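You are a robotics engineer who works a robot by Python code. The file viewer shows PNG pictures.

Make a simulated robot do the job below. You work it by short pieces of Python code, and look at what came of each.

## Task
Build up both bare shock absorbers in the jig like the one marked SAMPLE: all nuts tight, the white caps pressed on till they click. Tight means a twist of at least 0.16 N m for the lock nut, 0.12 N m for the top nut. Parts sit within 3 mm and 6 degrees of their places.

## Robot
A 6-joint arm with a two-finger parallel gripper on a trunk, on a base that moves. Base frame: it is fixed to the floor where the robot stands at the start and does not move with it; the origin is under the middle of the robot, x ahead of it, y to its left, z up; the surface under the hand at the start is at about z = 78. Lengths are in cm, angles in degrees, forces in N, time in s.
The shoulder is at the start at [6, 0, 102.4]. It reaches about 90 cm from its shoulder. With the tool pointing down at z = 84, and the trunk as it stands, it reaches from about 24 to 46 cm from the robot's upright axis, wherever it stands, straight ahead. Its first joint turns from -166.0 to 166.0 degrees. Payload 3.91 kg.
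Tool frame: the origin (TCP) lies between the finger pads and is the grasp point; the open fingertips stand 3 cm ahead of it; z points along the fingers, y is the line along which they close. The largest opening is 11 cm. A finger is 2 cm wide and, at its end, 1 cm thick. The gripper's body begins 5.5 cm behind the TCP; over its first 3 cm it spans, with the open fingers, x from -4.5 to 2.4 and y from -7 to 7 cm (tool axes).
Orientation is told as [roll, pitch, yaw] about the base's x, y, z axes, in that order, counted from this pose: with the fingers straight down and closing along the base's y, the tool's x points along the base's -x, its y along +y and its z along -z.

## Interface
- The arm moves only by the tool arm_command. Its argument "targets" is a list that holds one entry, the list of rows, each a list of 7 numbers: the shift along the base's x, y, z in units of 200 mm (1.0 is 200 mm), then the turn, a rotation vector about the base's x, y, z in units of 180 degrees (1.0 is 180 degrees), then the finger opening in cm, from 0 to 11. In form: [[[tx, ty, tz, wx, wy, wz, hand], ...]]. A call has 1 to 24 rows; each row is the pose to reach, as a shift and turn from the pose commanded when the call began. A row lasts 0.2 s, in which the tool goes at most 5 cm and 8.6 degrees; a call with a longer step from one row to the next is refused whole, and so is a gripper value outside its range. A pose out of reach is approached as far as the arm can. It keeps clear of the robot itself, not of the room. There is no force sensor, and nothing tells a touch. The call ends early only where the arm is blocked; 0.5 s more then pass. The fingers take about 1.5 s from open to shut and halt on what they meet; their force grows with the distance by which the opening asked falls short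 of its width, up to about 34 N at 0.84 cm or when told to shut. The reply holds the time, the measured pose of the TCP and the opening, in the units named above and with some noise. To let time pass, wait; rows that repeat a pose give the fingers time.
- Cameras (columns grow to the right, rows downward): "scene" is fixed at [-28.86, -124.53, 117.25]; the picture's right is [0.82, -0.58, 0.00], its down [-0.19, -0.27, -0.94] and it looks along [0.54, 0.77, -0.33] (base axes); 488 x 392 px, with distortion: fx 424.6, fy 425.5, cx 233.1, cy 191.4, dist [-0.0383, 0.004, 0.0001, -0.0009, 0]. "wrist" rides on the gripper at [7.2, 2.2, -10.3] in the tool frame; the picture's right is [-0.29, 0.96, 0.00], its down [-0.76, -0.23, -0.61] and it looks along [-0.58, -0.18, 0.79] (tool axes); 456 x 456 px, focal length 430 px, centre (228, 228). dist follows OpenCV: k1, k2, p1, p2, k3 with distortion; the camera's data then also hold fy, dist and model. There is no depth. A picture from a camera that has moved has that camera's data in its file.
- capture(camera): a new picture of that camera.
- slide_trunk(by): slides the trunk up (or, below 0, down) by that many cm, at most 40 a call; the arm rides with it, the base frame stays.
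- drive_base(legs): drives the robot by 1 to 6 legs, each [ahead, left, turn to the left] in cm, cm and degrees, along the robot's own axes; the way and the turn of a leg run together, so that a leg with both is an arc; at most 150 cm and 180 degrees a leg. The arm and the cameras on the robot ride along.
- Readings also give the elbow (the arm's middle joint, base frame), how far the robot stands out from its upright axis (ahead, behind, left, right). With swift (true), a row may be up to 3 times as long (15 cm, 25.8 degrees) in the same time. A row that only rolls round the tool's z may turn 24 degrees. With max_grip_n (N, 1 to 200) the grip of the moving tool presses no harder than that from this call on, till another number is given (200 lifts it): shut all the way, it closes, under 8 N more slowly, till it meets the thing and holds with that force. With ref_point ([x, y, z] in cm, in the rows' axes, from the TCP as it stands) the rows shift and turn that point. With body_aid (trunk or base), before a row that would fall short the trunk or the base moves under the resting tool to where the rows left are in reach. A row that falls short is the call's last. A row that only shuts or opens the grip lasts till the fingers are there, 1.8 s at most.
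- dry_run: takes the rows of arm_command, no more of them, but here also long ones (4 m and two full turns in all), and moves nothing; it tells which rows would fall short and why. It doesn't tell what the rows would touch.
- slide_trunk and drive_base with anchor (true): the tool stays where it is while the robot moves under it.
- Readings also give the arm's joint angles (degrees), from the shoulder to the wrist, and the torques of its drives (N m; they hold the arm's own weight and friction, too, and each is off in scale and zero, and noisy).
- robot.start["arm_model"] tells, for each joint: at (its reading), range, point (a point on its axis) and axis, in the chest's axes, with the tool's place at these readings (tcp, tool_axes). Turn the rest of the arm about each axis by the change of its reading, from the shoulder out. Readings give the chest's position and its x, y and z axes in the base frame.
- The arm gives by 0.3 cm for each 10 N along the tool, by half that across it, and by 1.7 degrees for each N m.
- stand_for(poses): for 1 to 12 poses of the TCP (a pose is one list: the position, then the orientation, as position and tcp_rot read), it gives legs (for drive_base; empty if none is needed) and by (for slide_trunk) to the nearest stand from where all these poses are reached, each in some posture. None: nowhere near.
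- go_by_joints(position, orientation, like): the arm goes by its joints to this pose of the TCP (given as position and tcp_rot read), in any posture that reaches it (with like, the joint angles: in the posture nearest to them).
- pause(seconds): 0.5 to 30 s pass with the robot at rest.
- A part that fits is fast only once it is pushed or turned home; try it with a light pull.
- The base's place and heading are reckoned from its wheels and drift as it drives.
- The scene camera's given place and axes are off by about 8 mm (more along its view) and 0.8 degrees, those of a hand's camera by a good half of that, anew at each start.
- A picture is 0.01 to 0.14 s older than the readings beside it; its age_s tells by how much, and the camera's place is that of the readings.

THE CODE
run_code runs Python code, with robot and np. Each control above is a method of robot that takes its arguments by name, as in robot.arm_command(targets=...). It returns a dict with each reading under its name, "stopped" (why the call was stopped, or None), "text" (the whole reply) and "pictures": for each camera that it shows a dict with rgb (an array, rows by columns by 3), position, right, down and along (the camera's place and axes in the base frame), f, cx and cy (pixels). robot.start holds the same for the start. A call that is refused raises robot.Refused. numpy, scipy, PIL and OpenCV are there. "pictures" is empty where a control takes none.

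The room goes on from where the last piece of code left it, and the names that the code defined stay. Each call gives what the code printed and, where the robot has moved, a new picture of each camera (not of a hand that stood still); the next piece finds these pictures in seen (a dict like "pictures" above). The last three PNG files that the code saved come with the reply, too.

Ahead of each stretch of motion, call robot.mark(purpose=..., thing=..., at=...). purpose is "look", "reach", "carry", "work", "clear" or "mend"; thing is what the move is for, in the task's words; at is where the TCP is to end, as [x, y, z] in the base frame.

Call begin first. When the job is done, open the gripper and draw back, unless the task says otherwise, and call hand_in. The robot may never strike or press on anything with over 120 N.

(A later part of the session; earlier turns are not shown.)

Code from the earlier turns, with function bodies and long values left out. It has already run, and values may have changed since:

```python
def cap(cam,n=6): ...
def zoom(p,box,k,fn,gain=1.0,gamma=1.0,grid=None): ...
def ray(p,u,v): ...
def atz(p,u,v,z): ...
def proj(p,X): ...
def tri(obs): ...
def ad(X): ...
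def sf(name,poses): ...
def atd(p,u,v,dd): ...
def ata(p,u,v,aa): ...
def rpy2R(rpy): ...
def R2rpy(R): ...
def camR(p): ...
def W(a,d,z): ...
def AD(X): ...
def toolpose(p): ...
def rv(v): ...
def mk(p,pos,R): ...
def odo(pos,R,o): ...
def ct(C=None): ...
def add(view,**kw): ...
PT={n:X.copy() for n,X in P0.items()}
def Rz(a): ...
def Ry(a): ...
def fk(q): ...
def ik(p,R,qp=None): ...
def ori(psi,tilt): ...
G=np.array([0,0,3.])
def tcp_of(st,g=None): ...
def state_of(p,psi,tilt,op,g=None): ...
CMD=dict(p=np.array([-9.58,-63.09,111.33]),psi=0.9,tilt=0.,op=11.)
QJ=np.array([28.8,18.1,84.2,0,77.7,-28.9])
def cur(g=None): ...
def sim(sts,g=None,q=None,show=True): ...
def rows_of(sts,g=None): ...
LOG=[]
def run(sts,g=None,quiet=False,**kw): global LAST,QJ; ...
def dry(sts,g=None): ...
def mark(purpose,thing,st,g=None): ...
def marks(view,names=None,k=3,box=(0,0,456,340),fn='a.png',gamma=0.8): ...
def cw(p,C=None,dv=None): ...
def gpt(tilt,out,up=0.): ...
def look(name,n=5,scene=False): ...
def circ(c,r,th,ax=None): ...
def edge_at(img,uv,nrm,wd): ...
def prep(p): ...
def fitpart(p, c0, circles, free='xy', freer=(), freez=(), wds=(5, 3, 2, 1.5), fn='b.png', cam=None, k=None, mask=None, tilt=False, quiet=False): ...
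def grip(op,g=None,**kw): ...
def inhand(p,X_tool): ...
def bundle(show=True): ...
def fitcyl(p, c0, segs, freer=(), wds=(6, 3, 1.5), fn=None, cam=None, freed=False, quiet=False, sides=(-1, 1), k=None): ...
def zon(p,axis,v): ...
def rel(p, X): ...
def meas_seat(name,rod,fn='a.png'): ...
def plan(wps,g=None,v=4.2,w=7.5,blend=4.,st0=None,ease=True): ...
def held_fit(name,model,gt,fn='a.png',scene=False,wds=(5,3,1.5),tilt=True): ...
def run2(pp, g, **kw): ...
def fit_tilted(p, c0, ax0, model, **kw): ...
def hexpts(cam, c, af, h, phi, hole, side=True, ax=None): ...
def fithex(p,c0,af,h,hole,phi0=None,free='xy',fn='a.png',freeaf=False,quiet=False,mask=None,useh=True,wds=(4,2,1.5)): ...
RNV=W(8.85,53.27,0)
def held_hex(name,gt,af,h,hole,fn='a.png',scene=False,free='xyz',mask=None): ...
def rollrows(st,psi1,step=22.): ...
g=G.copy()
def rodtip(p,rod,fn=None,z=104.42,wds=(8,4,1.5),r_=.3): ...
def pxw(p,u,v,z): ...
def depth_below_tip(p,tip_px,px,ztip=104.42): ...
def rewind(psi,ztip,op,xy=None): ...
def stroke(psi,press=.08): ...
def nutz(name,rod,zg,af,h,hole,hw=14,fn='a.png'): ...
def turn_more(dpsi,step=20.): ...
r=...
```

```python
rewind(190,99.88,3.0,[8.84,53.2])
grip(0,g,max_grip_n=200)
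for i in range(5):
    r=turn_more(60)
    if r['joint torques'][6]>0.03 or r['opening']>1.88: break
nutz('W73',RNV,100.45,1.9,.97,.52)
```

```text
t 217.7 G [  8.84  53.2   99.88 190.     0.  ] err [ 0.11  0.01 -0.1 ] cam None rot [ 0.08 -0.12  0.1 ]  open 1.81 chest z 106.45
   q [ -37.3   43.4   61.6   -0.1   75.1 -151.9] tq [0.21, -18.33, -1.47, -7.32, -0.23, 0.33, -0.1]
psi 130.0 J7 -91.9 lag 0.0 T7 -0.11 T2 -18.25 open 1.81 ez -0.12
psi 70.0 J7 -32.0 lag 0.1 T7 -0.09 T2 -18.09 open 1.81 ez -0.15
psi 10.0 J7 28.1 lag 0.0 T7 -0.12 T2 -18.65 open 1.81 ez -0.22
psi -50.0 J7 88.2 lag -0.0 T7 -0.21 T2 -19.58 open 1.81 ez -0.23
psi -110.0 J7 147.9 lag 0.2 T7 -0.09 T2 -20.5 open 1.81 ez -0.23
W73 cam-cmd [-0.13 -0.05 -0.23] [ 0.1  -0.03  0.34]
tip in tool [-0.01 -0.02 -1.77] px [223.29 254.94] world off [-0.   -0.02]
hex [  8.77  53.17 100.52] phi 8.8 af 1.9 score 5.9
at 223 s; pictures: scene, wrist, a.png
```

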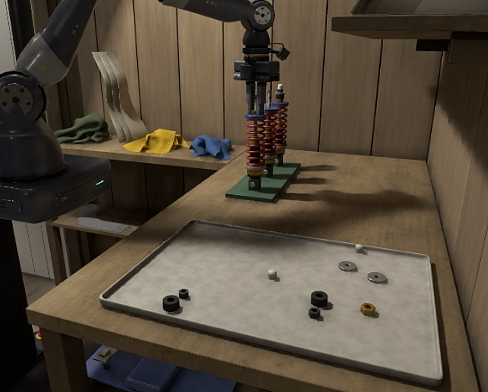

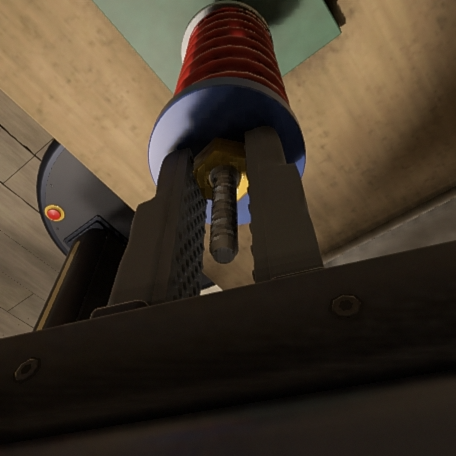

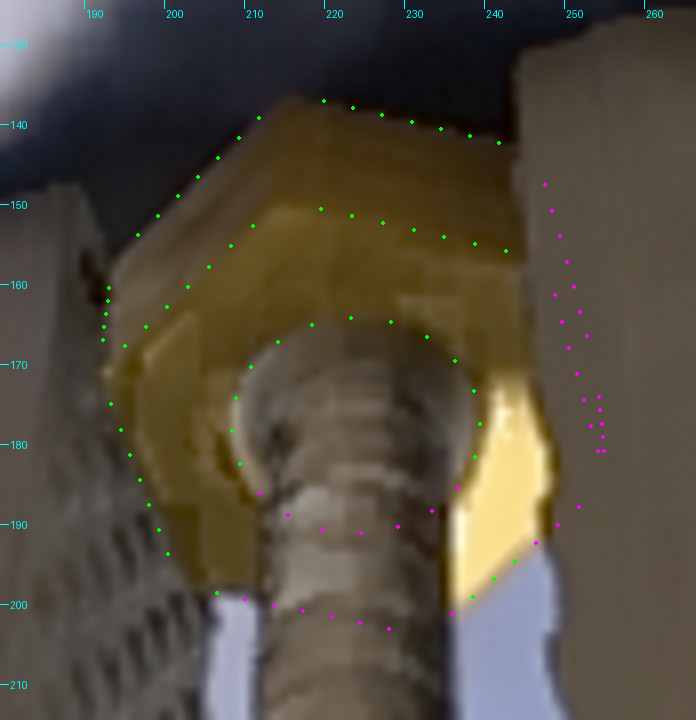

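```python
rewind(190,99.86,3.0,[8.84,53.2])
grip(0,g,max_grip_n=200)
for i in range(5):
    r=turn_more(60)
    if r['joint torques'][6]>0.0 or r['opening']>1.87: break
nutz('W74',RNV,100.45,1.9,.97,.52)
```

```text
t 227.4 G [  8.84  53.2   99.86 190.     0.  ] err [-0.01 -0.08 -0.15] cam None rot [ 0.2  -0.03  0.  ]  open 1.82 chest z 106.46
   q [ -37.3   43.3   61.8    0.2   74.9 -152. ] tq [-0.8, -18.33, -1.21, -7.83, 0.17, 0.07, -0.17]
psi 130.0 J7 -91.9 lag 0.1 T7 -0.12 T2 -19.73 open 1.82 ez -0.08
psi 70.0 J7 -32.1 lag 0.2 T7 -0.06 T2 -18.94 open 1.82 ez -0.26
psi 10.0 J7 28.0 lag 0.2 T7 -0.03 T2 -20.01 open 1.82 ez -0.17
psi -50.0 J7 88.0 lag 0.2 T7 0.03 T2 -20.04 open 1.82 ez -0.17
W74 cam-cmd [-0.02  0.03 -0.33] [-0.14 -0.21  0.29]
tip in tool [ 0.08 -0.   -1.81] px [222.86 253.17] world off [ 0.06 -0.06]
hex [  8.86  53.18 100.48] phi 10.3 af 1.9 score 6.9
at 232 s; pictures: scene, wrist, a.png
```

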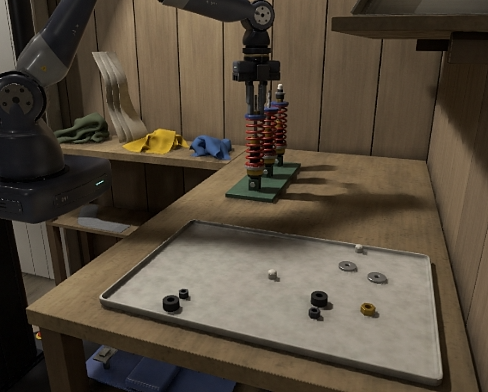

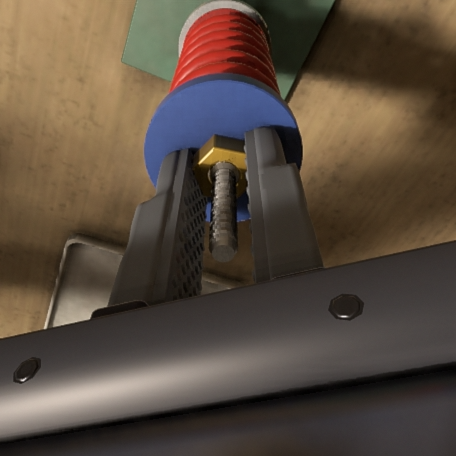

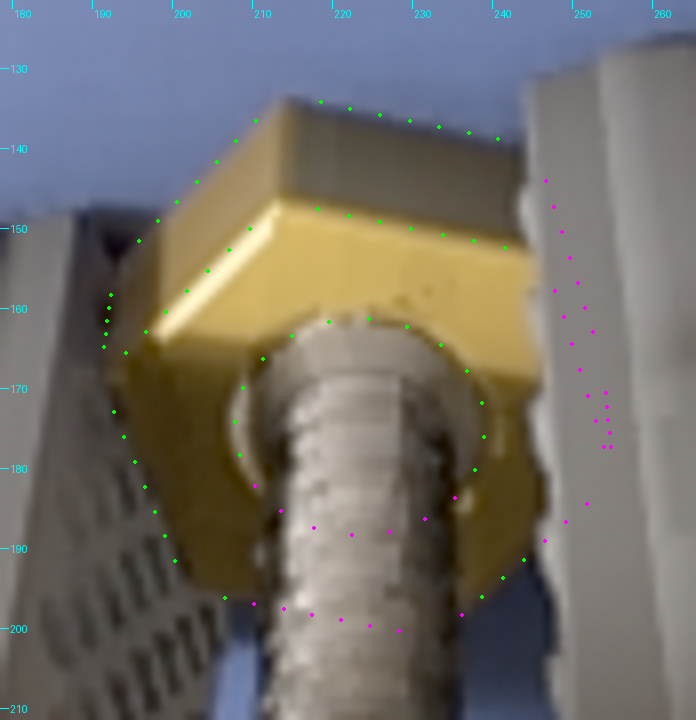

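```python
free=[l['tq'][6] for l in LOG[:110]]; print('idle',np.mean(free),np.std(free))
T0=np.mean(free)
for i in range(3):
    r=turn_more(25,step=13)
    if r['joint torques'][6]-T0>0.33 or r['opening']>1.9: break
nutz('W75',RNV,100.45,1.9,.97,.52)
```

```text
idle -0.147 0.04265186769863447
psi -75.0 J7 112.2 lag 1.0 T7 0.36 T2 -19.8 open 1.84 ez -0.17
W75 cam-cmd [-0.06 -0.1  -0.16] [ 0.07 -0.31  1.03]
tip in tool [-0.02 -0.04 -1.72] px [222.86 254.19] world off [-0.03 -0.03]
hex [  8.76  53.13 100.42] phi -12.0 af 1.9 score 6.2
at 232 s; pictures: scene, wrist, a.png
```

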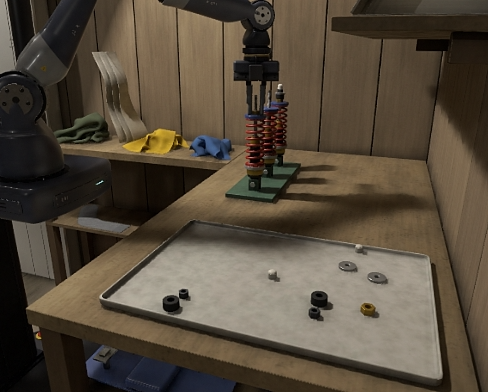

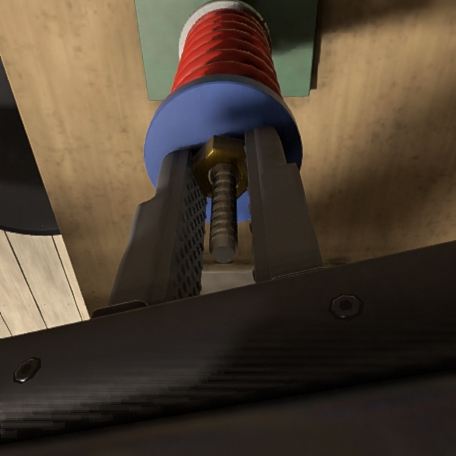

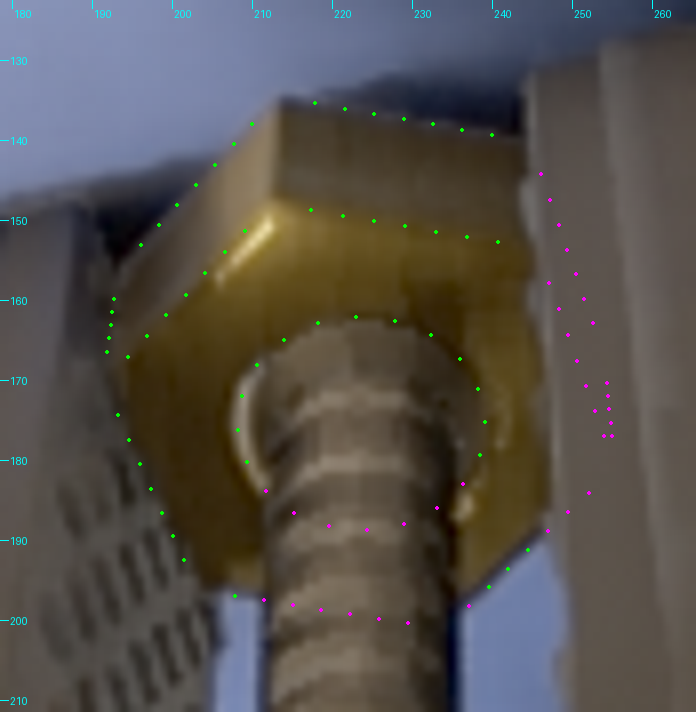

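```python
mark('clear','lock nut',[8.84,53.2,107,-75,0,3])
grip(3.0,g,quiet=True)
g=gpt(26,0.5); s0=cur(g); a,d,z=-36.98,86.67,79.28
mark('reach','lock nut for the second shock absorber',[a,d,78.5,8,26,3],g)
pp=plan([[s0[0],s0[1],107.3,-72,0,3],[-5,57,105,-50,4,3],[a+2,d-4,88,8,25,3],[a,d,81.3,8,26,3]],g,blend=[1.2,6,4],v=4.6); q=sim(pp,g); print(pp[:5,:4])
p2=plan([[a,d,78.5,8,26,3]],g,st0=pp[-1]); sim(p2,g,q); dry(np.vstack([pp,p2])[-24:],g)
qq=QJ.copy(); Wr=[]
for st in pp: qq,_=ik(*tcp_of(st,g),qq); Wr.append(AD(fk(qq)[3]))
print(np.array(Wr)[-8:])
```

```text
19 rows; q end [ 12.  84.  19.  11.  53. -24.] min [-37.  35.  19.  -8.  48. -24.] max [ 12.  84.  67.  11.  85. 112.] min|J6| 48.0 reach 68.0 step 12.0
[[  9.37  53.06 101.44 -74.3 ]
 [  9.37  53.06 105.04 -72.89]
 [  6.69  53.79 106.87 -67.89]
 [  2.32  54.99 106.17 -61.21]
 [ -1.98  56.32 105.38 -54.51]]
1 rows; q end [ 12.  87.  18.  11.  51. -24.] min [ 12.  87.  18.  11.  51. -24.] max [ 12.  87.  18.  11.  51. -24.] min|J6| 51.0 reach 68.2 step 3.0
dry: every row is in reach
[[-24.2   67.69 116.09]
 [-28.04  69.44 114.01]
 [-32.04  71.26 111.91]
 [-35.63  73.26 109.33]
 [-37.26  74.94 106.51]
 [-37.9   76.05 104.4 ]
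 [-38.24  76.66 103.24]
 [-38.36  76.86 102.86]]
at 233 s; pictures: scene, wrist
```

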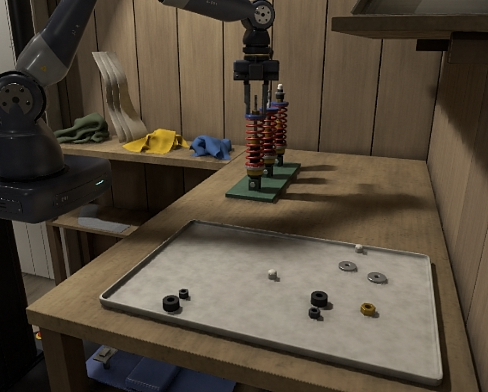

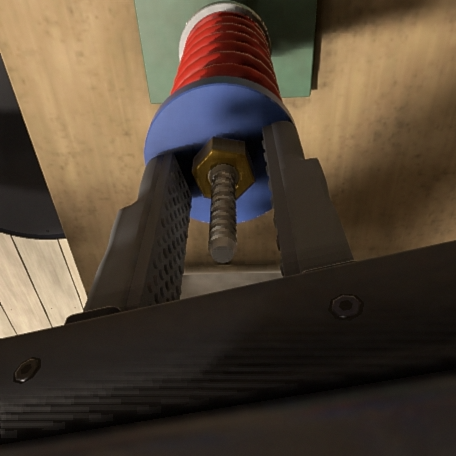

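```python
r=run(pp,g)
p=look('W76')
c,phi=fithex(p,W(-36.98,86.67,79.28),1.9,.97,.52,phi0=8,wds=(8,4,2,1.5)); print(rel(p,c))
c2,phi=fithex(p,c,1.9,.97,.52,phi0=8,free='xyz',fn=None); print(rel(p,c2))
```

```text
t 237.7 G [-36.98  86.67  81.3    8.    26.  ] err [ 0.01  0.08 -0.1 ] cam None rot [0.12 0.16 0.09]  open 3.03 chest z 106.36
   q [ 12.3  83.6  19.4  10.7  52.8 -24.1] tq [-0.87, -25.82, -1.39, -8.12, 0.15, -0.31, -0.09]
W76 cam-cmd [ 0.16  0.07 -0.1 ] [0.03 0.07 0.11]
hex [-36.79  86.54  79.28] phi 6.5 af 1.9 score 10.1
[-36.89  86.47  79.38]
hex [-36.79  86.59  79.22] phi 6.6 af 1.9 score 10.3
[-36.89  86.53  79.33]
at 238 s; pictures: scene, wrist, a.png
```

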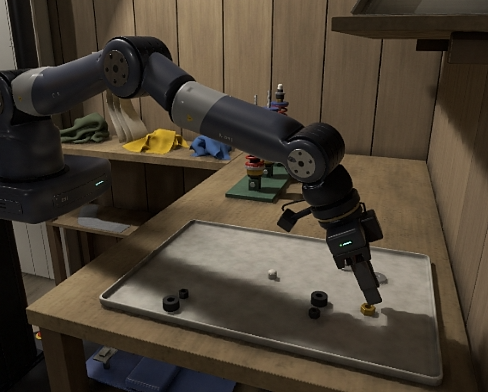

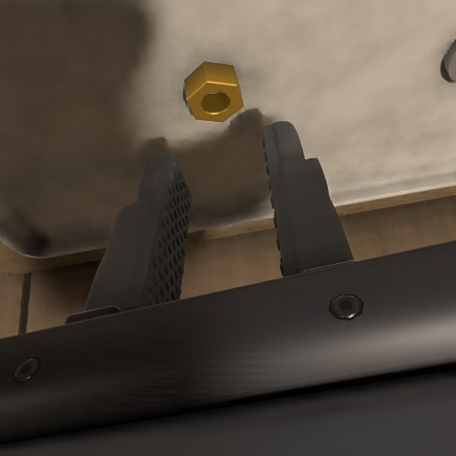

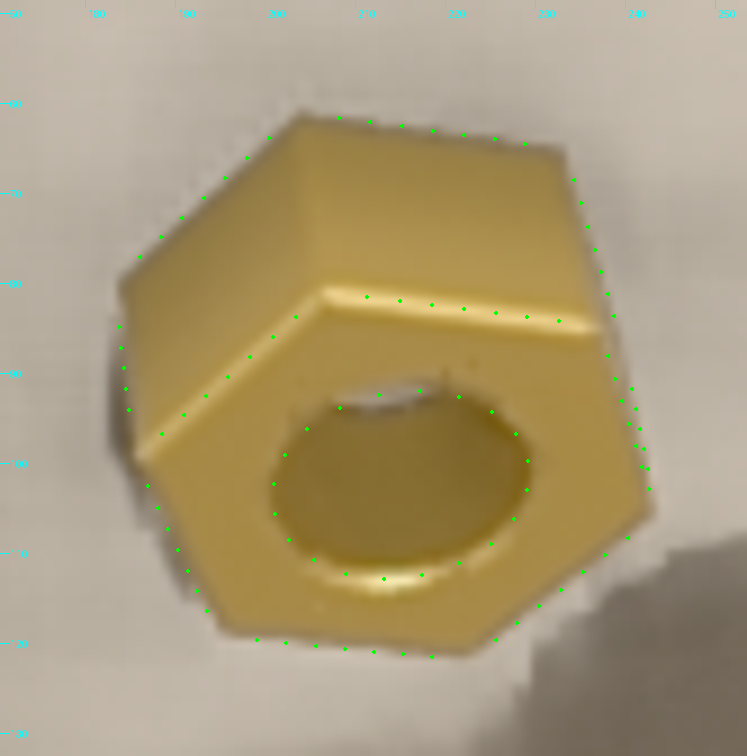

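```python
r=run(plan([[-36.89,86.53,78.56,6.8,26,3]],g,v=1.8),g)
r=grip(0,g,max_grip_n=22)
p,c,x=held_hex('W77',gpt(26,.5,.8),1.9,.97,.52,free='xy',mask=lambda uv:uv[:,0]<244)
if abs(r['opening']-1.82)<.1:
    g=x.copy(); s0=cur(g)
    mark('carry','lock nut onto the second shock absorber',[21.3,53.15,100.95,15,26,0],g)
    pp=plan([[s0[0]+.5,s0[1]-1.5,85,7,26,0],[-4,56,109,10,26,0],[21.3,53.15,109,15,26,0],[21.3,53.15,106.8,15,26,0]],g,blend=[3,4,1.0],v=4.7); q=sim(pp,g)
    r=run(pp,g)
    p,c,x=held_hex('W78',g,1.9,.97,.52,scene=True,free='xy',mask=lambda uv:uv[:,0]<244)
    ctip,_,_,_=fitpart(p,W(21.32,53.15,104.42),[(.3,0,0,360)],fn='b.png',wds=(8,4,1.5)); print('tip-nut',AD(ctip-c))
```

```text
t 239.0 G [-36.89  86.53  78.56   6.8   26.  ] err [ 0.17  0.15 -0.01] cam None rot [ 0.12  0.17 -0.11]  open 3.03 chest z 106.36
   q [ 11.9  85.8  19.6  10.1  50.3 -22.5] tq [-0.67, -25.7, -1.18, -8.02, 0.23, -0.24, -0.16]
t 240.2 G [-36.89  86.53  78.56   6.8   26.  ] err [ 0.16  0.12 -0.01] cam None rot [-0.11 -0.08 -0.24]  open 1.83 chest z 106.36
   q [ 11.9  85.4  20.4  10.1  49.5 -22.6] tq [-1.43, -24.63, -1.8, -7.3, 0.22, -0.2, -0.11]
W77 cam-cmd [ 0.18 -0.08  0.01] [-0.11 -0.14 -0.05]
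hex [-36.72  86.47  79.36] phi 6.8 af 1.9 score 7.9
in tool [0.27 0.02 2.46] rel phi -0.0
21 rows; q end [-52.  42.  57. -18.  62.  43.] min [-52.  21.  23. -18.  37. -23.] max [12. 83. 86. 10. 64. 43.] min|J6| 37.0 reach 67.4 step 12.0
t 245.3 G [ 21.3   53.15 106.8   15.    26.  ] err [0.08 0.1  0.02] cam None rot [ 0.02  0.09 -0.36]  open 1.83 chest z 106.34
   q [-51.7  41.9  56.4 -17.7  61.7  43.5] tq [-0.4, -18.97, -1.71, -8.28, -0.11, -0.26, -0.19]
W78 cam-cmd [-0.05 -0.05 -0.07] [-0.06 -0.02 -0.13]
hex [ 21.31  53.17 106.77] phi 15.2 af 1.9 score 8.8
in tool [0.28 0.03 2.46] rel phi 0.2
fit [ 21.3   53.2  104.42] r [0.3] dz [0] tilt(a,d)  med res 0.23 n 60 px [214.33 113.25]
tip-nut [-0.01  0.03 -2.35]
at 245 s; pictures: scene, wrist, a.png, b.png
```

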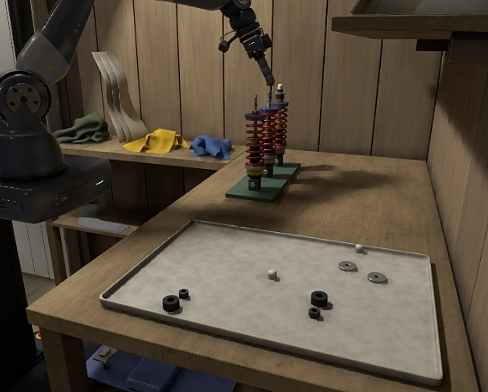

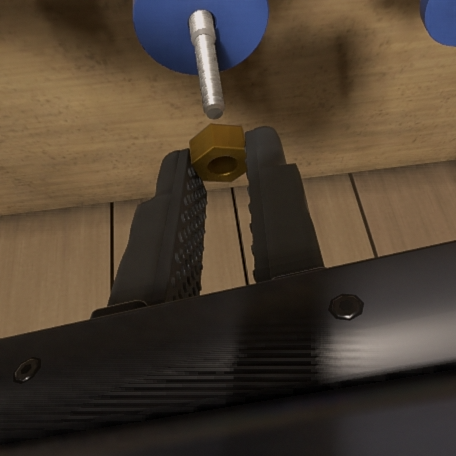

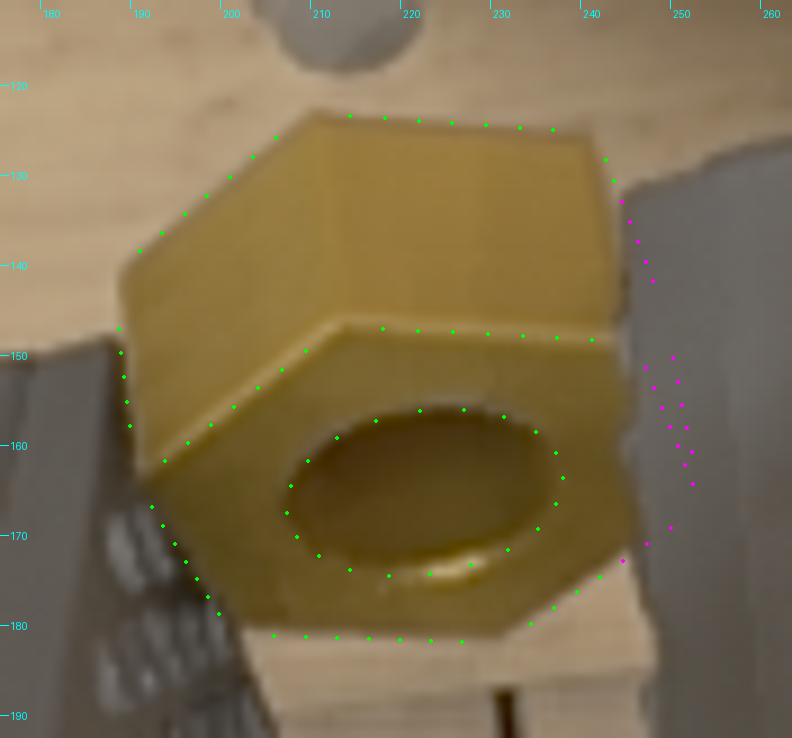

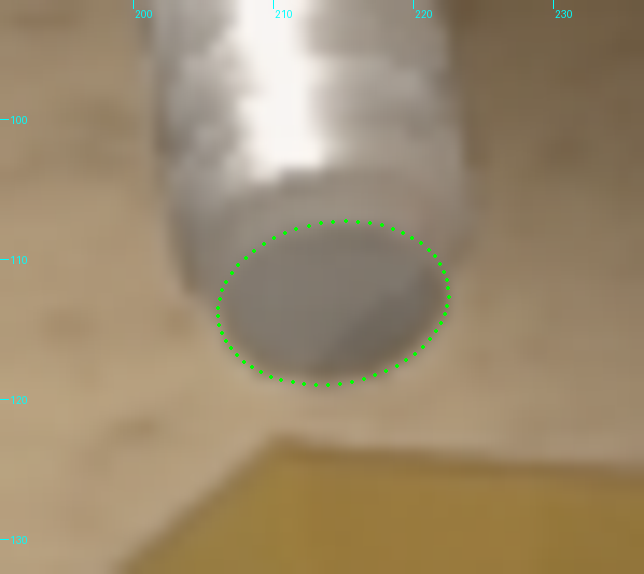

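```python
r=run([[21.3,53.17,z_,15,26,0] for z_ in (106.3,105.6,105.0,104.35)],g)
p,c,x=held_hex('W79',g,1.9,.97,0,free='xy',mask=lambda uv:uv[:,0]<244)
ctip,_,_,_=fitpart(p,W(21.32,53.15,104.42),[(.3,0,0,360)],fn='b.png',wds=(8,4,1.5)); dlt=AD(ctip-c); print('tip-nut',dlt)
if np.linalg.norm(x-g)<.15 and LOG[-1]['e'][2]<.2 and np.abs(dlt[:2]).max()<.2:
    r=run(plan([[21.3+.7*dlt[0],53.17+.7*dlt[1],100.9,15,26,0]],g,v=1.0),g)
    p,c,x=held_hex('W80',g,1.9,.97,0,free='xy',mask=lambda uv:uv[:,0]<244)
    ctip,_,_,_=fitpart(p,W(21.32,53.15,104.42),[(.3,0,0,360)],fn='b.png',wds=(8,4,1.5)); print('tip-nut',AD(ctip-c))
```

```text
t 246.6 G [ 21.3   53.17 104.35  15.    26.  ] err [-0.06 -0.   -0.  ] cam None rot [ 0.  -0.  -0.4]  open 1.83 chest z 106.35
   q [-51.8  43.   59.  -18.4  58.3  44.9] tq [-0.31, -19.19, -1.51, -8.49, -0.09, -0.24, -0.18]
W79 cam-cmd [ 0.11 -0.07 -0.01] [ 0.03  0.07 -0.15]
hex [ 21.33  53.14 104.34] phi 14.7 af 1.9 score 8.3
in tool [0.27 0.03 2.47] rel phi -0.3
fit [ 21.33  53.29 104.42] r [0.3] dz [0] tilt(a,d)  med res 0.2 n 60 px [223.39 170.3 ]
tip-nut [0.01 0.16 0.08]
t 248.0 G [ 21.3   53.28 100.9   15.    26.  ] err [-0.08 -0.21  0.79] cam None rot [-0.56  0.61 -0.18]  open 1.84 chest z 106.44
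   q [-51.8  44.3  61.7 -19.6  53.8  46.8] tq [-1.28, -8.31, -1.59, -2.45, 0.65, 0.56, -0.18]
W80 cam-cmd [ 0.04 -0.13  0.75] [-0.66  0.37 -0.16]
hex [ 21.31  53.19 101.68] phi 15.5 af 1.9 score 6.7
in tool [0.23 0.02 2.49] rel phi 0.5
fit [ 21.33  53.12 104.42] r [0.3] dz [0] tilt(a,d)  med res 0.24 n 60 px [235.48 238.12]
tip-nut [ 0.02 -0.08  2.74]
at 248 s; pictures: scene, wrist, a.png, b.png
```

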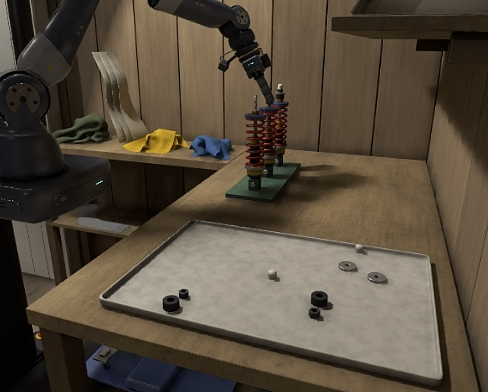

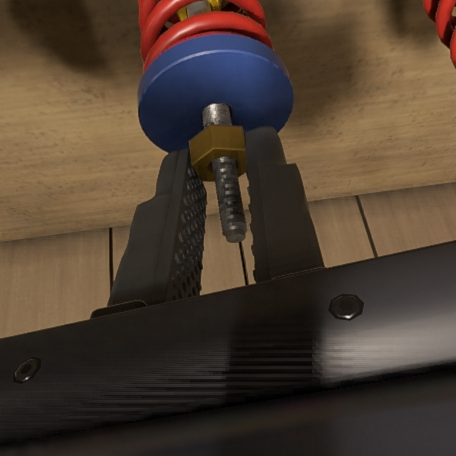

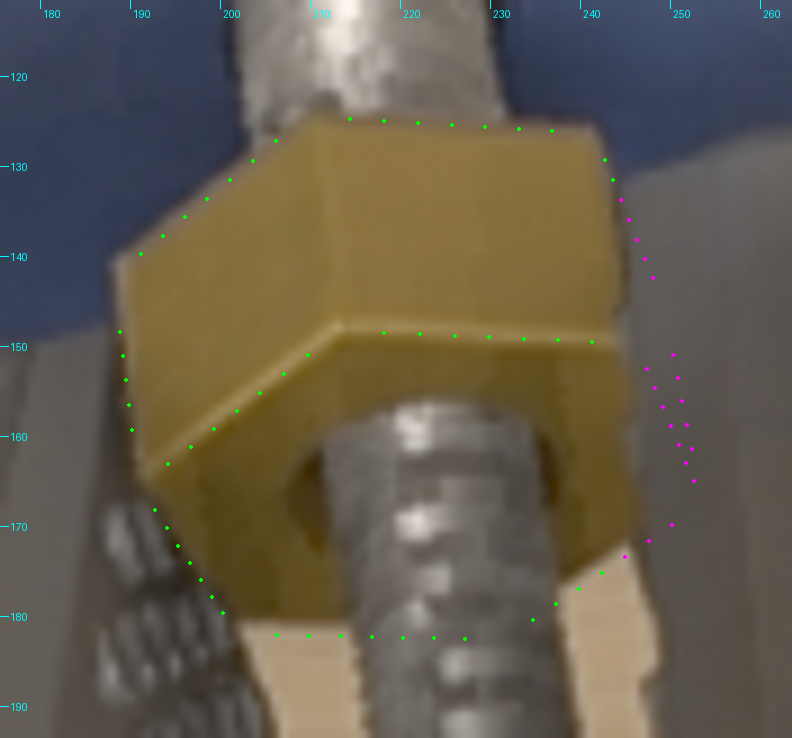

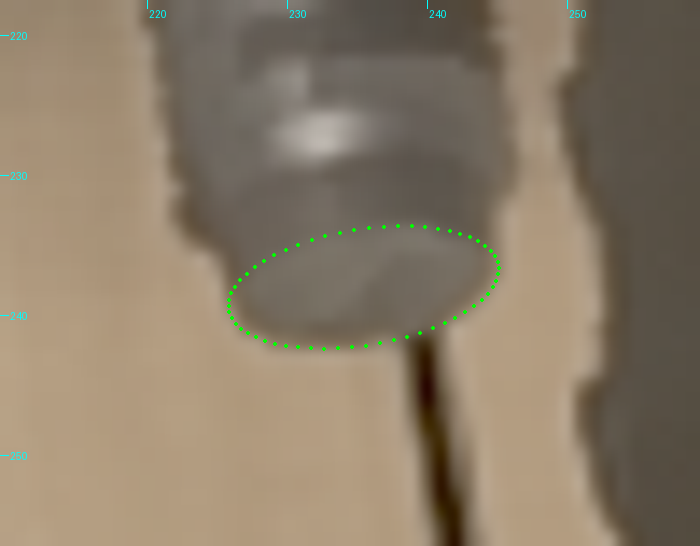

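```python
mark('mend','lock nut caught on the rod shoulder',[21.33,53.12,100.95,15,26,0],g)
r=run([[21.33,53.16,101.6,15,27,0],[21.34,53.1,101.85,15,28,0],[21.34,53.1,101.6,15,28,0],[21.34,53.1,101.3,15,28,0]],g)
p,c,x=held_hex('W81',g,1.9,.97,0,free='xy',mask=lambda uv:uv[:,0]<244)
ctip,_,_,_=fitpart(p,W(21.32,53.15,104.42),[(.3,0,0,360)],fn='b.png',wds=(8,4,1.5)); print('tip-nut',AD(ctip-c))
```

```text
t 249.2 G [ 21.34  53.1  101.3   15.    28.  ] err [-0.05 -0.16 -0.05] cam None rot [-0.02 -0.09 -0.35]  open 1.83 chest z 106.44
   q [-52.4  43.9  63.7 -21.7  51.8  48.8] tq [-0.71, -18.58, -1.56, -8.2, -0.1, -0.1, -0.21]
W81 cam-cmd [ 0.12 -0.13 -0.16] [-0.08  0.01  0.  ]
hex [ 21.37  53.01 101.19] phi 15.2 af 1.9 score 8.5
in tool [0.23 0.01 2.49] rel phi 0.2
fit [ 21.37  53.18 104.42] r [0.3] dz [0] tilt(a,d)  med res 0.24 n 60 px [237.06 256.48]
tip-nut [0.01 0.17 3.23]
at 249 s; pictures: scene, wrist, a.png, b.png
```

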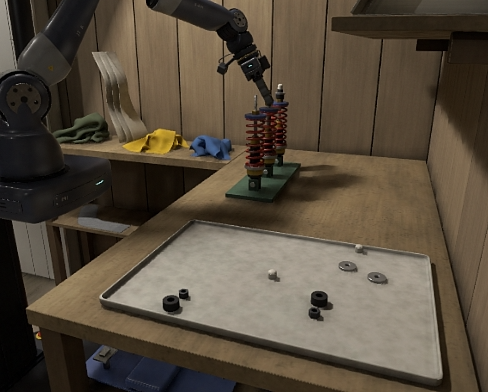

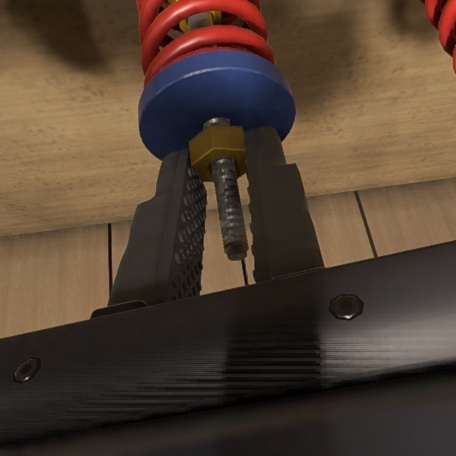

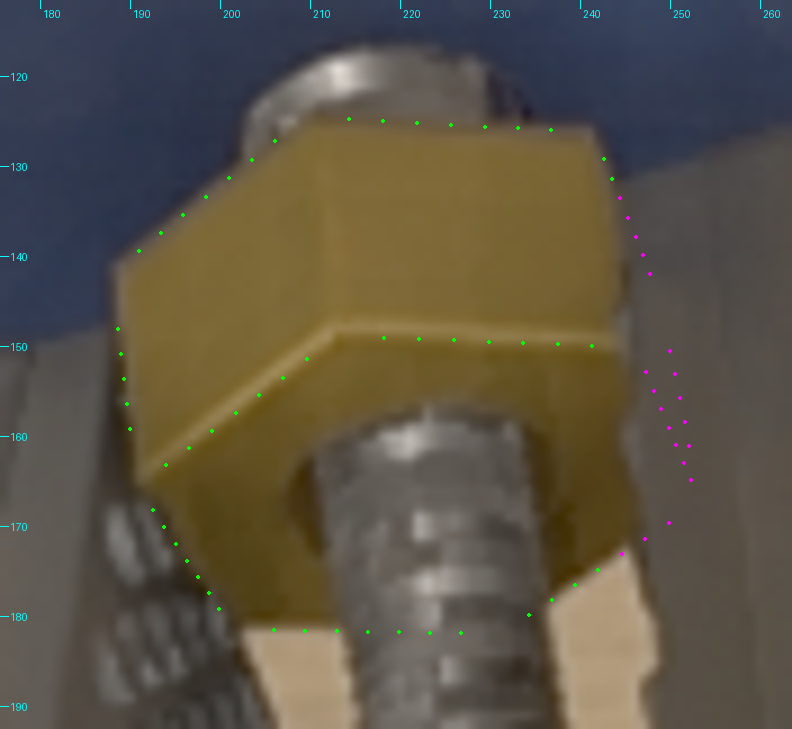

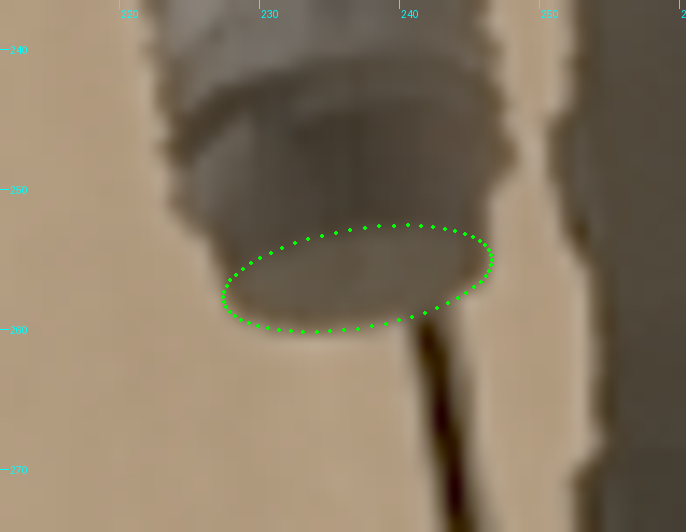

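```python
mark('work','lock nut of the second shock absorber',[21.33,53.03,100.1,195,0,0])
r=run([[21.34,53.1,100.92,15,28,0]],g)
r=grip(3.2,g,quiet=True)
g=G.copy(); s0=cur(g); print(s0)
s1=np.array([21.33,53.03,100.25,19,0,3.2])
pp=np.vstack([[s0+(s1-s0)*t+np.array([0,0,.08*np.sin(np.pi*t),0,0,0]) for t in (.25,.5,.75,1)],rollrows(s1,195,23)]); sim(pp,g)
r=run(pp,g)
p=look('W82'); 
c,phi=fithex(p,W(21.33,53.0,100.95),1.9,.97,0,phi0=15,fn='a.png',wds=(6,3,2,1.5),mask=lambda uv:(np.abs(uv[:,0]-224)>14)|(uv[:,1]<165)); t_,R_=p['tool']; print(R_.T@(c-t_),rel(p,c))
```

```text
t 249.5 G [ 21.34  53.1  100.92  15.    28.  ] err [ 0.06 -0.12  0.22] cam None rot [ 0.  -0.  -0.1]  open 1.84 chest z 106.44
   q [-52.3  44.1  63.6 -21.6  51.7  48.7] tq [0.2, -16.83, -1.49, -7.87, -0.23, -0.37, -0.17]
[ 21.45  53.58 100.58  15.    28.     3.2 ]
12 rows; q end [ -46.   58.   34.   -0.   88. -148.] min [ -50.   47.   34.  -14.   59. -148.] max [-46.  58.  58.   0.  88.  41.] min|J6| 59.0 reach 65.3 step 22.0
t 252.9 G [ 21.33  53.03 100.25 195.     0.  ] err [ 0.    0.08 -0.12] cam None rot [ 0.09 -0.44  0.  ]  open 3.25 chest z 106.43
   q [ -46.4   58.7   33.2   -0.1   88.4 -147.7] tq [-0.59, -22.17, -1.35, -8.61, 0.02, 0.11, -0.08]
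W82 cam-cmd [-0.01 -0.01 -0.05] [ 0.17 -0.36  0.17]
hex [ 21.25  53.   100.95] phi 15.8 af 1.9 score 7.6
[-0.07  0.04  2.22] [ 21.27  52.98 101.03]
at 253 s; pictures: scene, wrist, a.png
```

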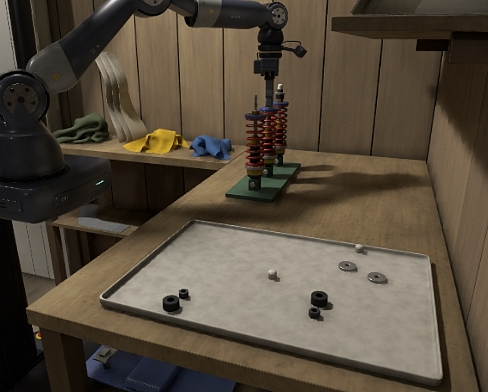

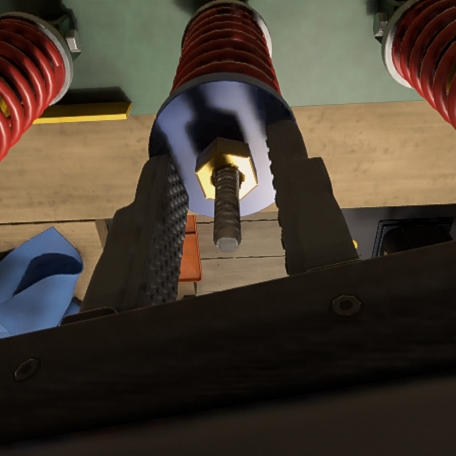

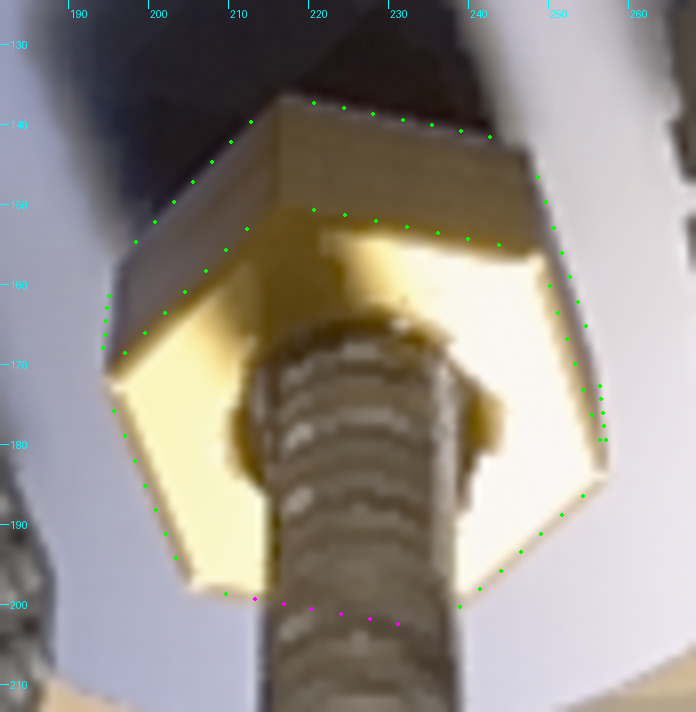

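```python
for i,zt in enumerate((None,100.12,100.04,99.96)):
    if zt: rewind(195,zt,3.0,[21.31,53.03])
    r=stroke(-105,press=.08)
    if r['joint torques'][6]-T0>0.14 or r['opening']>1.88: print('resistance'); break
nutz('W83',W(21.3,53.0,0),100.52,1.9,.97,.52)
```

```text
t 257.0 G [  21.33   53.03  100.17 -105.      0.  ] err [ 0.01  0.05 -0.09] cam None rot [ 0.14  0.25 -0.3 ]  open 1.83 chest z 106.43
   q [-46.3  58.3  34.    0.3  87.6 152.4] tq [-0.31, -22.58, -1.29, -7.92, -0.31, 0.03, -0.08]
t 264.5 G [  21.31   53.03  100.04 -105.      0.  ] err [ 0.01 -0.06 -0.16] cam None rot [-0.15  0.17 -0.  ]  open 1.83 chest z 106.34
   q [-46.3  58.   34.9   0.1  86.8 152.2] tq [-0.11, -23.77, -1.56, -8.12, -0.03, 0.63, -0.09]
t 272.4 G [  21.31   53.03   99.96 -105.      0.  ] err [-0.05  0.01 -0.15] cam None rot [ 0.17  0.15 -0.3 ]  open 1.82 chest z 106.34
   q [-46.3  58.4  34.2   0.3  87.3 152.4] tq [0.13, -22.67, -1.55, -8.4, -0.19, 0.01, -0.07]
t 280.0 G [  21.31   53.03   99.88 -105.      0.  ] err [ 0.03 -0.08  0.02] cam None rot [ 0.14  0.25 -0.4 ]  open 1.8 chest z 106.31
   q [-46.3  58.4  34.2   0.3  87.2 152.4] tq [1.12, -22.16, -1.25, -8.21, -0.26, 0.35, -0.09]
W83 cam-cmd [ 0.13 -0.03 -0.1 ] [ 0.12  0.23 -0.29]
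tip in tool [-0.1  -0.03 -1.58] px [223.99 252.84] world off [-0.09 -0.06]
hex [ 21.29  52.92 100.5 ] phi 13.1 af 1.9 score 4.5
at 280 s; pictures: scene, wrist, a.png
```

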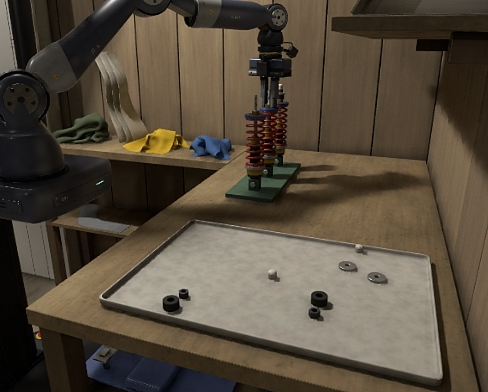

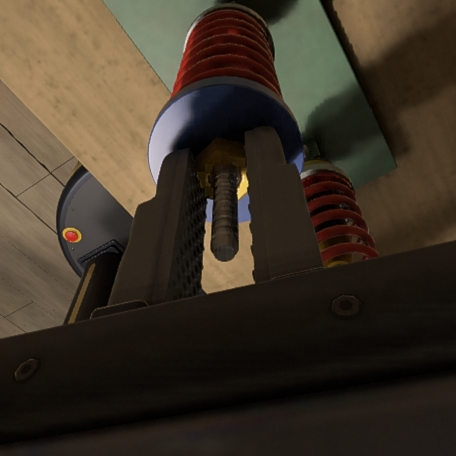

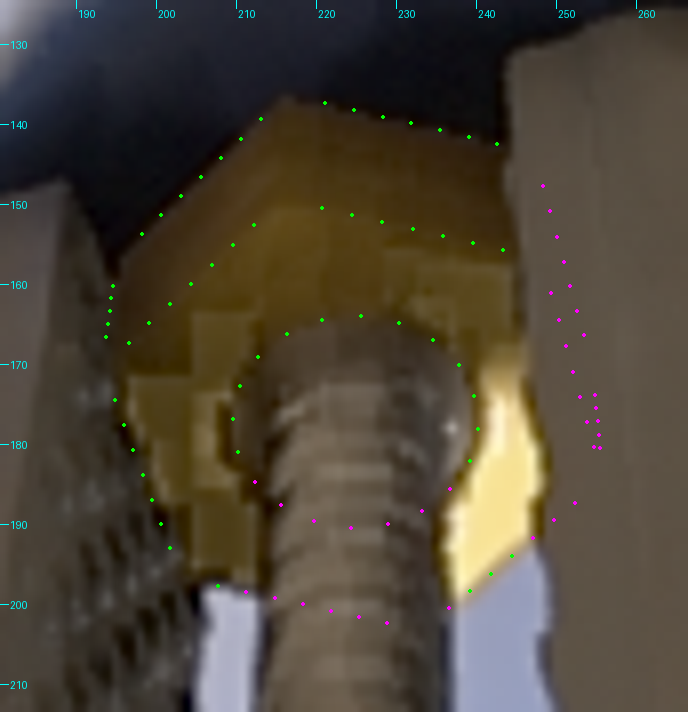

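```python
rewind(195,99.86,3.0,[21.31,53.02])
grip(0,g,max_grip_n=200,quiet=True)
for dp in (170,45,25,15,15,15,15):
    r=turn_more(dp,step=22 if dp>50 else 15)
    j=r['joint angles']; lag=-j[0]-(CMD['psi']-0.9)-j[6]
    if r['joint torques'][6]-T0>0.33 or r['opening']>1.9: break
nutz('W84',W(21.3,53.0,0),100.45,1.9,.97,.52)
```

```text
psi 25.0 J7 22.1 lag 0.1 T7 -0.12 T2 -22.85 open 1.8 ez -0.07
psi -20.0 J7 67.2 lag -0.0 T7 -0.1 T2 -22.87 open 1.8 ez -0.09
psi -45.0 J7 92.3 lag 0.0 T7 -0.07 T2 -25.56 open 1.8 ez -0.1
psi -60.0 J7 106.4 lag 0.8 T7 0.16 T2 -25.74 open 1.81 ez -0.1
psi -75.0 J7 120.8 lag 1.4 T7 0.36 T2 -24.02 open 1.83 ez -0.1
W84 cam-cmd [ 0.11  0.05 -0.14] [0.05 0.3  1.37]
tip in tool [-0.04 -0.   -1.68] px [224.31 253.26] world off [-0.04  0.01]
hex [ 21.31  53.09 100.45] phi -11.0 af 1.9 score 6.5
at 290 s; pictures: scene, wrist, a.png
```

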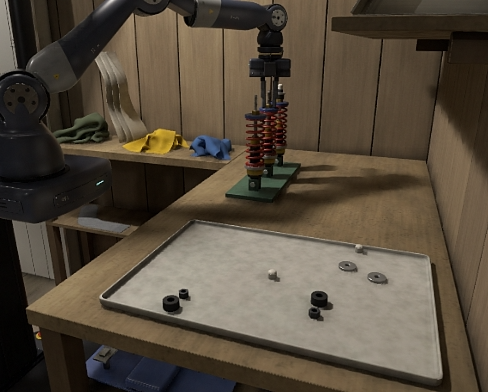

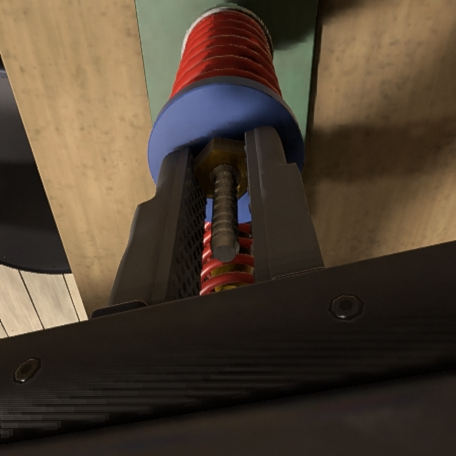

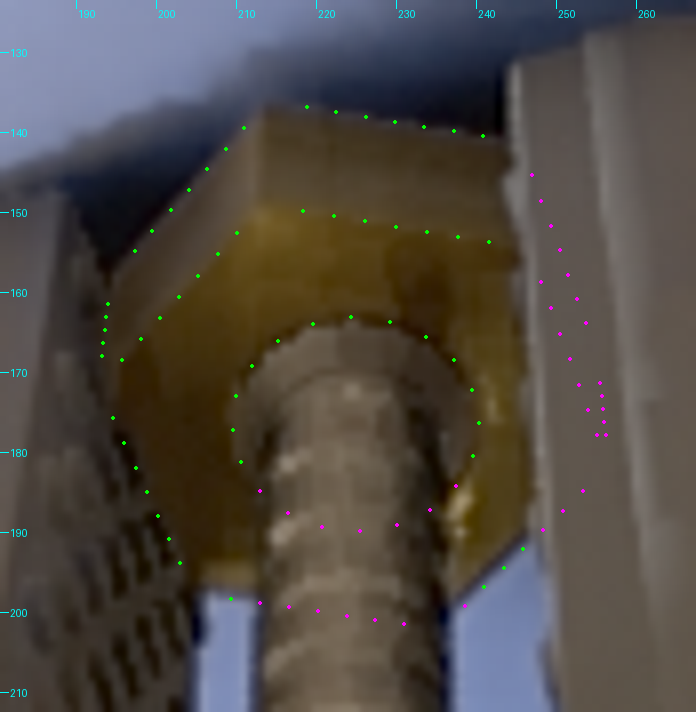

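```python
mark('clear','lock nut',[21.3,53.0,107,-75,0,3])
grip(3.0,g,quiet=True)
g=G.copy(); s0=cur(g); a,d,z=AD(PT['bush1'])
mark('reach','black bush for the second shock absorber',[a,d,78.6,-85,0,3.6],g)
pp=plan([[s0[0],s0[1],107.4,-75,0,3],[-3,54,107,-78,0,3.3],[a+1,d,88,-85,0,3.6],[a,d,81.6,-85,0,3.6]],g,blend=[1.2,6,4],v=4.7); q=sim(pp,g); print(pp[:6,:4])
r=run(pp,g)
p=look('W85')
BUSH=[(.5,0,0,360),(1.2,0,0,360),(1.2,-1.37,-70,70)]
c,rs,zs,px=fitpart(p,PT['bush1'],BUSH,freer=(0,1,2),freez=(2,),fn='a.png',wds=(6,3,1.5)); print(rel(p,c))
ctn,phi=fithex(p,PT['tn1'],1.3,1.0,.4,freeaf=True,fn='b.png')
```

```text
21 rows; q end [25. 56. 74. -0. 50. 61.] min [-46.  29.  26.  -0.  50.  61.] max [ 25.  58.  84.   0.  96. 122.] min|J6| 50.0 reach 66.8 step 11.0
[[ 21.31  53.02 101.73 -75.  ]
 [ 21.31  53.02 105.46 -75.  ]
 [ 18.13  53.15 107.35 -75.39]
 [ 13.47  53.34 107.27 -75.97]
 [  8.82  53.52 107.19 -76.54]
 [  4.16  53.71 107.12 -77.12]]
t 296.5 G [-46.31  57.91  81.6  -85.     0.  ] err [-0.08  0.03  0.01] cam None rot [ 0.18 -0.22  0.1 ]  open 3.61 chest z 106.36
   q [25.  56.  74.5 -0.3 49.6 60.9] tq [-1.09, -19.53, -1.39, -5.7, 0.15, 0.11, -0.07]
W85 cam-cmd [-0.08 -0.18  0.03] [ 0.08 -0.27  0.2 ]
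fit [-46.31  57.83  79.67] r [0.58 1.27 1.29] dz [ 0.    0.   -1.29] tilt(a,d)  med res 0.24 n 143 px [224.37 137.72]
[-46.21  57.91  79.65]
hex [-42.99  58.24  79.28] phi 1.6 af 1.445 score 10.6
at 296 s; pictures: scene, wrist, a.png, b.png
```

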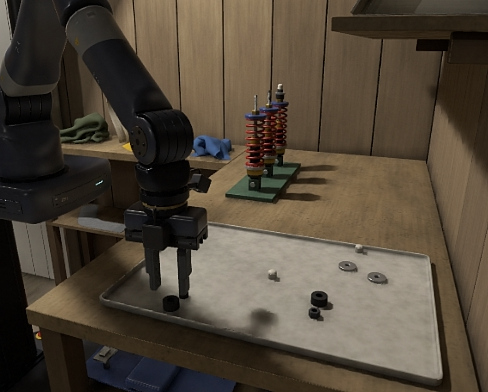

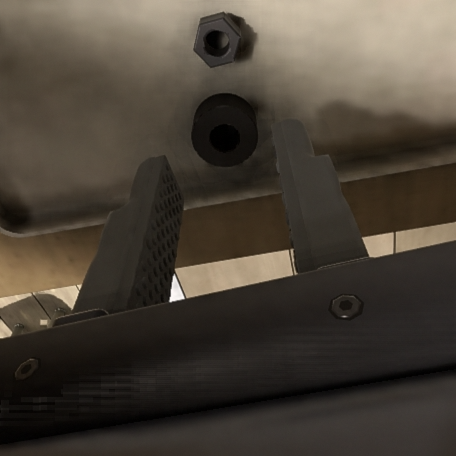

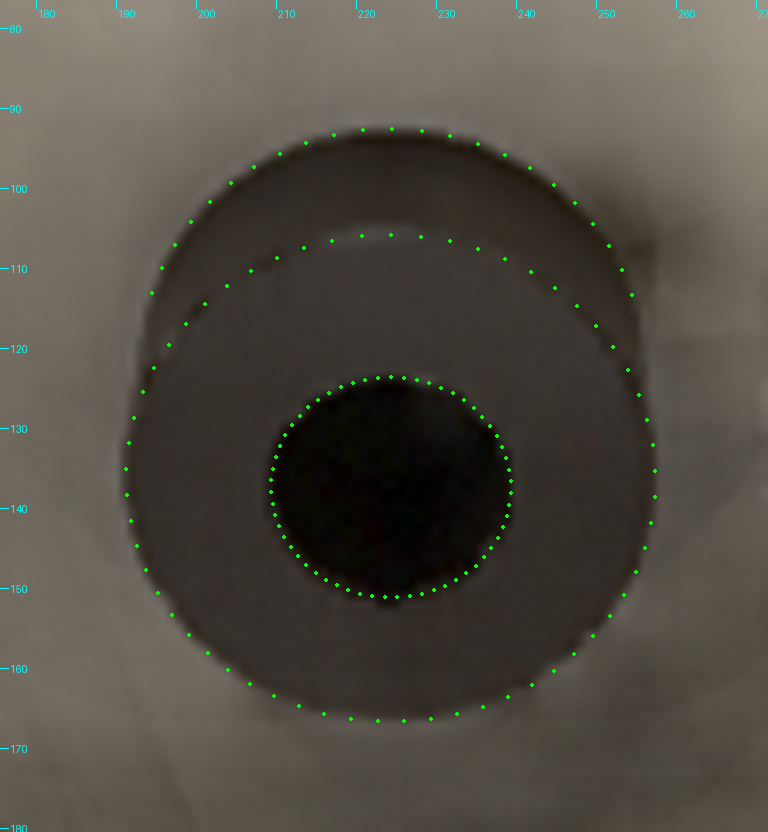

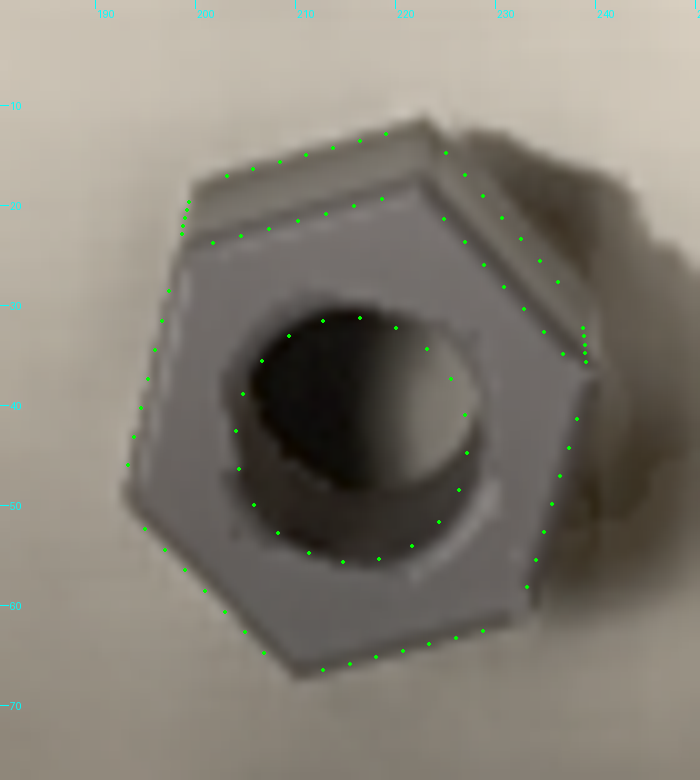

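```python
r=run(plan([[-46.24,57.9,78.68,-85,0,3.6]],g,v=1.9),g)
r=grip(0,g,max_grip_n=16)
BUSH=[(.57,0,0,360),(1.28,0,-80,60),(1.28,0,120,250),(1.28,-1.35,-60,50)]
p,c,x=held_fit('W86',BUSH,np.array([0,0,2.0]),tilt=False)
if abs(r['opening']-2.5)<.25:
    g=x.copy(); s0=cur(g)
    mark('carry','black bush onto the second shock absorber',[21.31,53.03,101.8,-20,0,0],g)
    pp=plan([[s0[0],s0[1],86,-85,0,0],[-4,54,109.3,-40,0,0],[21.31,53.05,109.3,-20,0,0],[21.31,53.05,106.6,-20,0,0]],g,blend=[3,4,1.2],v=4.7); q=sim(pp,g)
    r=run(pp,g)
    p,c,x=held_fit('W87',BUSH,g,tilt=False,scene=True)
    cpl,_,_,_=fitpart(p,W(21.32,53.0,99.46),[(2.77,0,-120,120)],fn='b.png',wds=(8,4,1.5)); cb,nb=fitcyl(p,W(21.3,53.02,0),[(.39,101.5,102.8)],wds=(6,3,1.5)); print('plate-part',AD(cpl-c),'across',(cb-c)@nb)
```

```text
t 297.7 G [-46.24  57.9   78.68 -85.     0.  ] err [-0.04 -0.05 -0.04] cam None rot [ 0.18 -0.22  0.1 ]  open 3.61 chest z 106.36
   q [25.  59.4 74.2 -0.3 46.5 60.9] tq [-0.83, -19.94, -1.21, -5.25, 0.1, 0.06, -0.18]
t 299.8 G [-46.24  57.9   78.68 -85.     0.  ] err [-0.   -0.02  0.01] cam None rot [0.  0.  0.2]  open 2.46 chest z 106.36
   q [25.  59.3 74.2  0.  46.5 60.7] tq [0.42, -18.48, -1.47, -5.38, -0.05, -0.01, -0.22]
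W86 cam-cmd [-0.01 -0.08 -0.06] [ 0.11 -0.07  0.44]
fit [-46.27  57.83  79.47] r [0.57 1.28 1.28 1.28] dz [ 0.    0.    0.   -1.35] tilt(a,d)  med res 0.33 n 120 px [224.1  177.52]
in tool [-0.03 -0.02  2.19]
21 rows; q end [-46.  58.  26.   0.  97.  67.] min [-46.  29.  22.   0.  48.  61.] max [ 25.  58.  85.   0. 100.  68.] min|J6| 48.0 reach 67.6 step 10.0
t 305.0 G [ 21.31  53.05 106.6  -20.     0.  ] err [-0.02  0.05 -0.13] cam None rot [ 0.28  0.1  -0.1 ]  open 2.46 chest z 106.31
   q [-46.3  57.5  25.9   0.2  96.6  67.2] tq [-0.52, -21.68, -1.27, -8.63, 0.12, 0.25, -0.17]
W87 cam-cmd [-0.01 -0.01 -0.01] [ 0.08 -0.02  0.03]
fit [ 21.29  53.05 106.5 ] r [0.57 1.28 1.28 1.28] dz [ 0.    0.    0.   -1.35] tilt(a,d)  med res 0.29 n 122 px [223.68 176.9 ]
in tool [-0.01 -0.03  2.22]
fit [21.49 53.03 99.46] r [2.77] dz [0] tilt(a,d)  med res 0.61 n 40 px [227.83  96.57]
cyl [21.29 53.01] normal [0.79 0.62] shift [-0.01  0.  ] r [] res 0.76
plate-part [ 0.2  -0.02 -7.04] across -0.020979194947761237
at 305 s; pictures: scene, wrist, a.png, b.png
```

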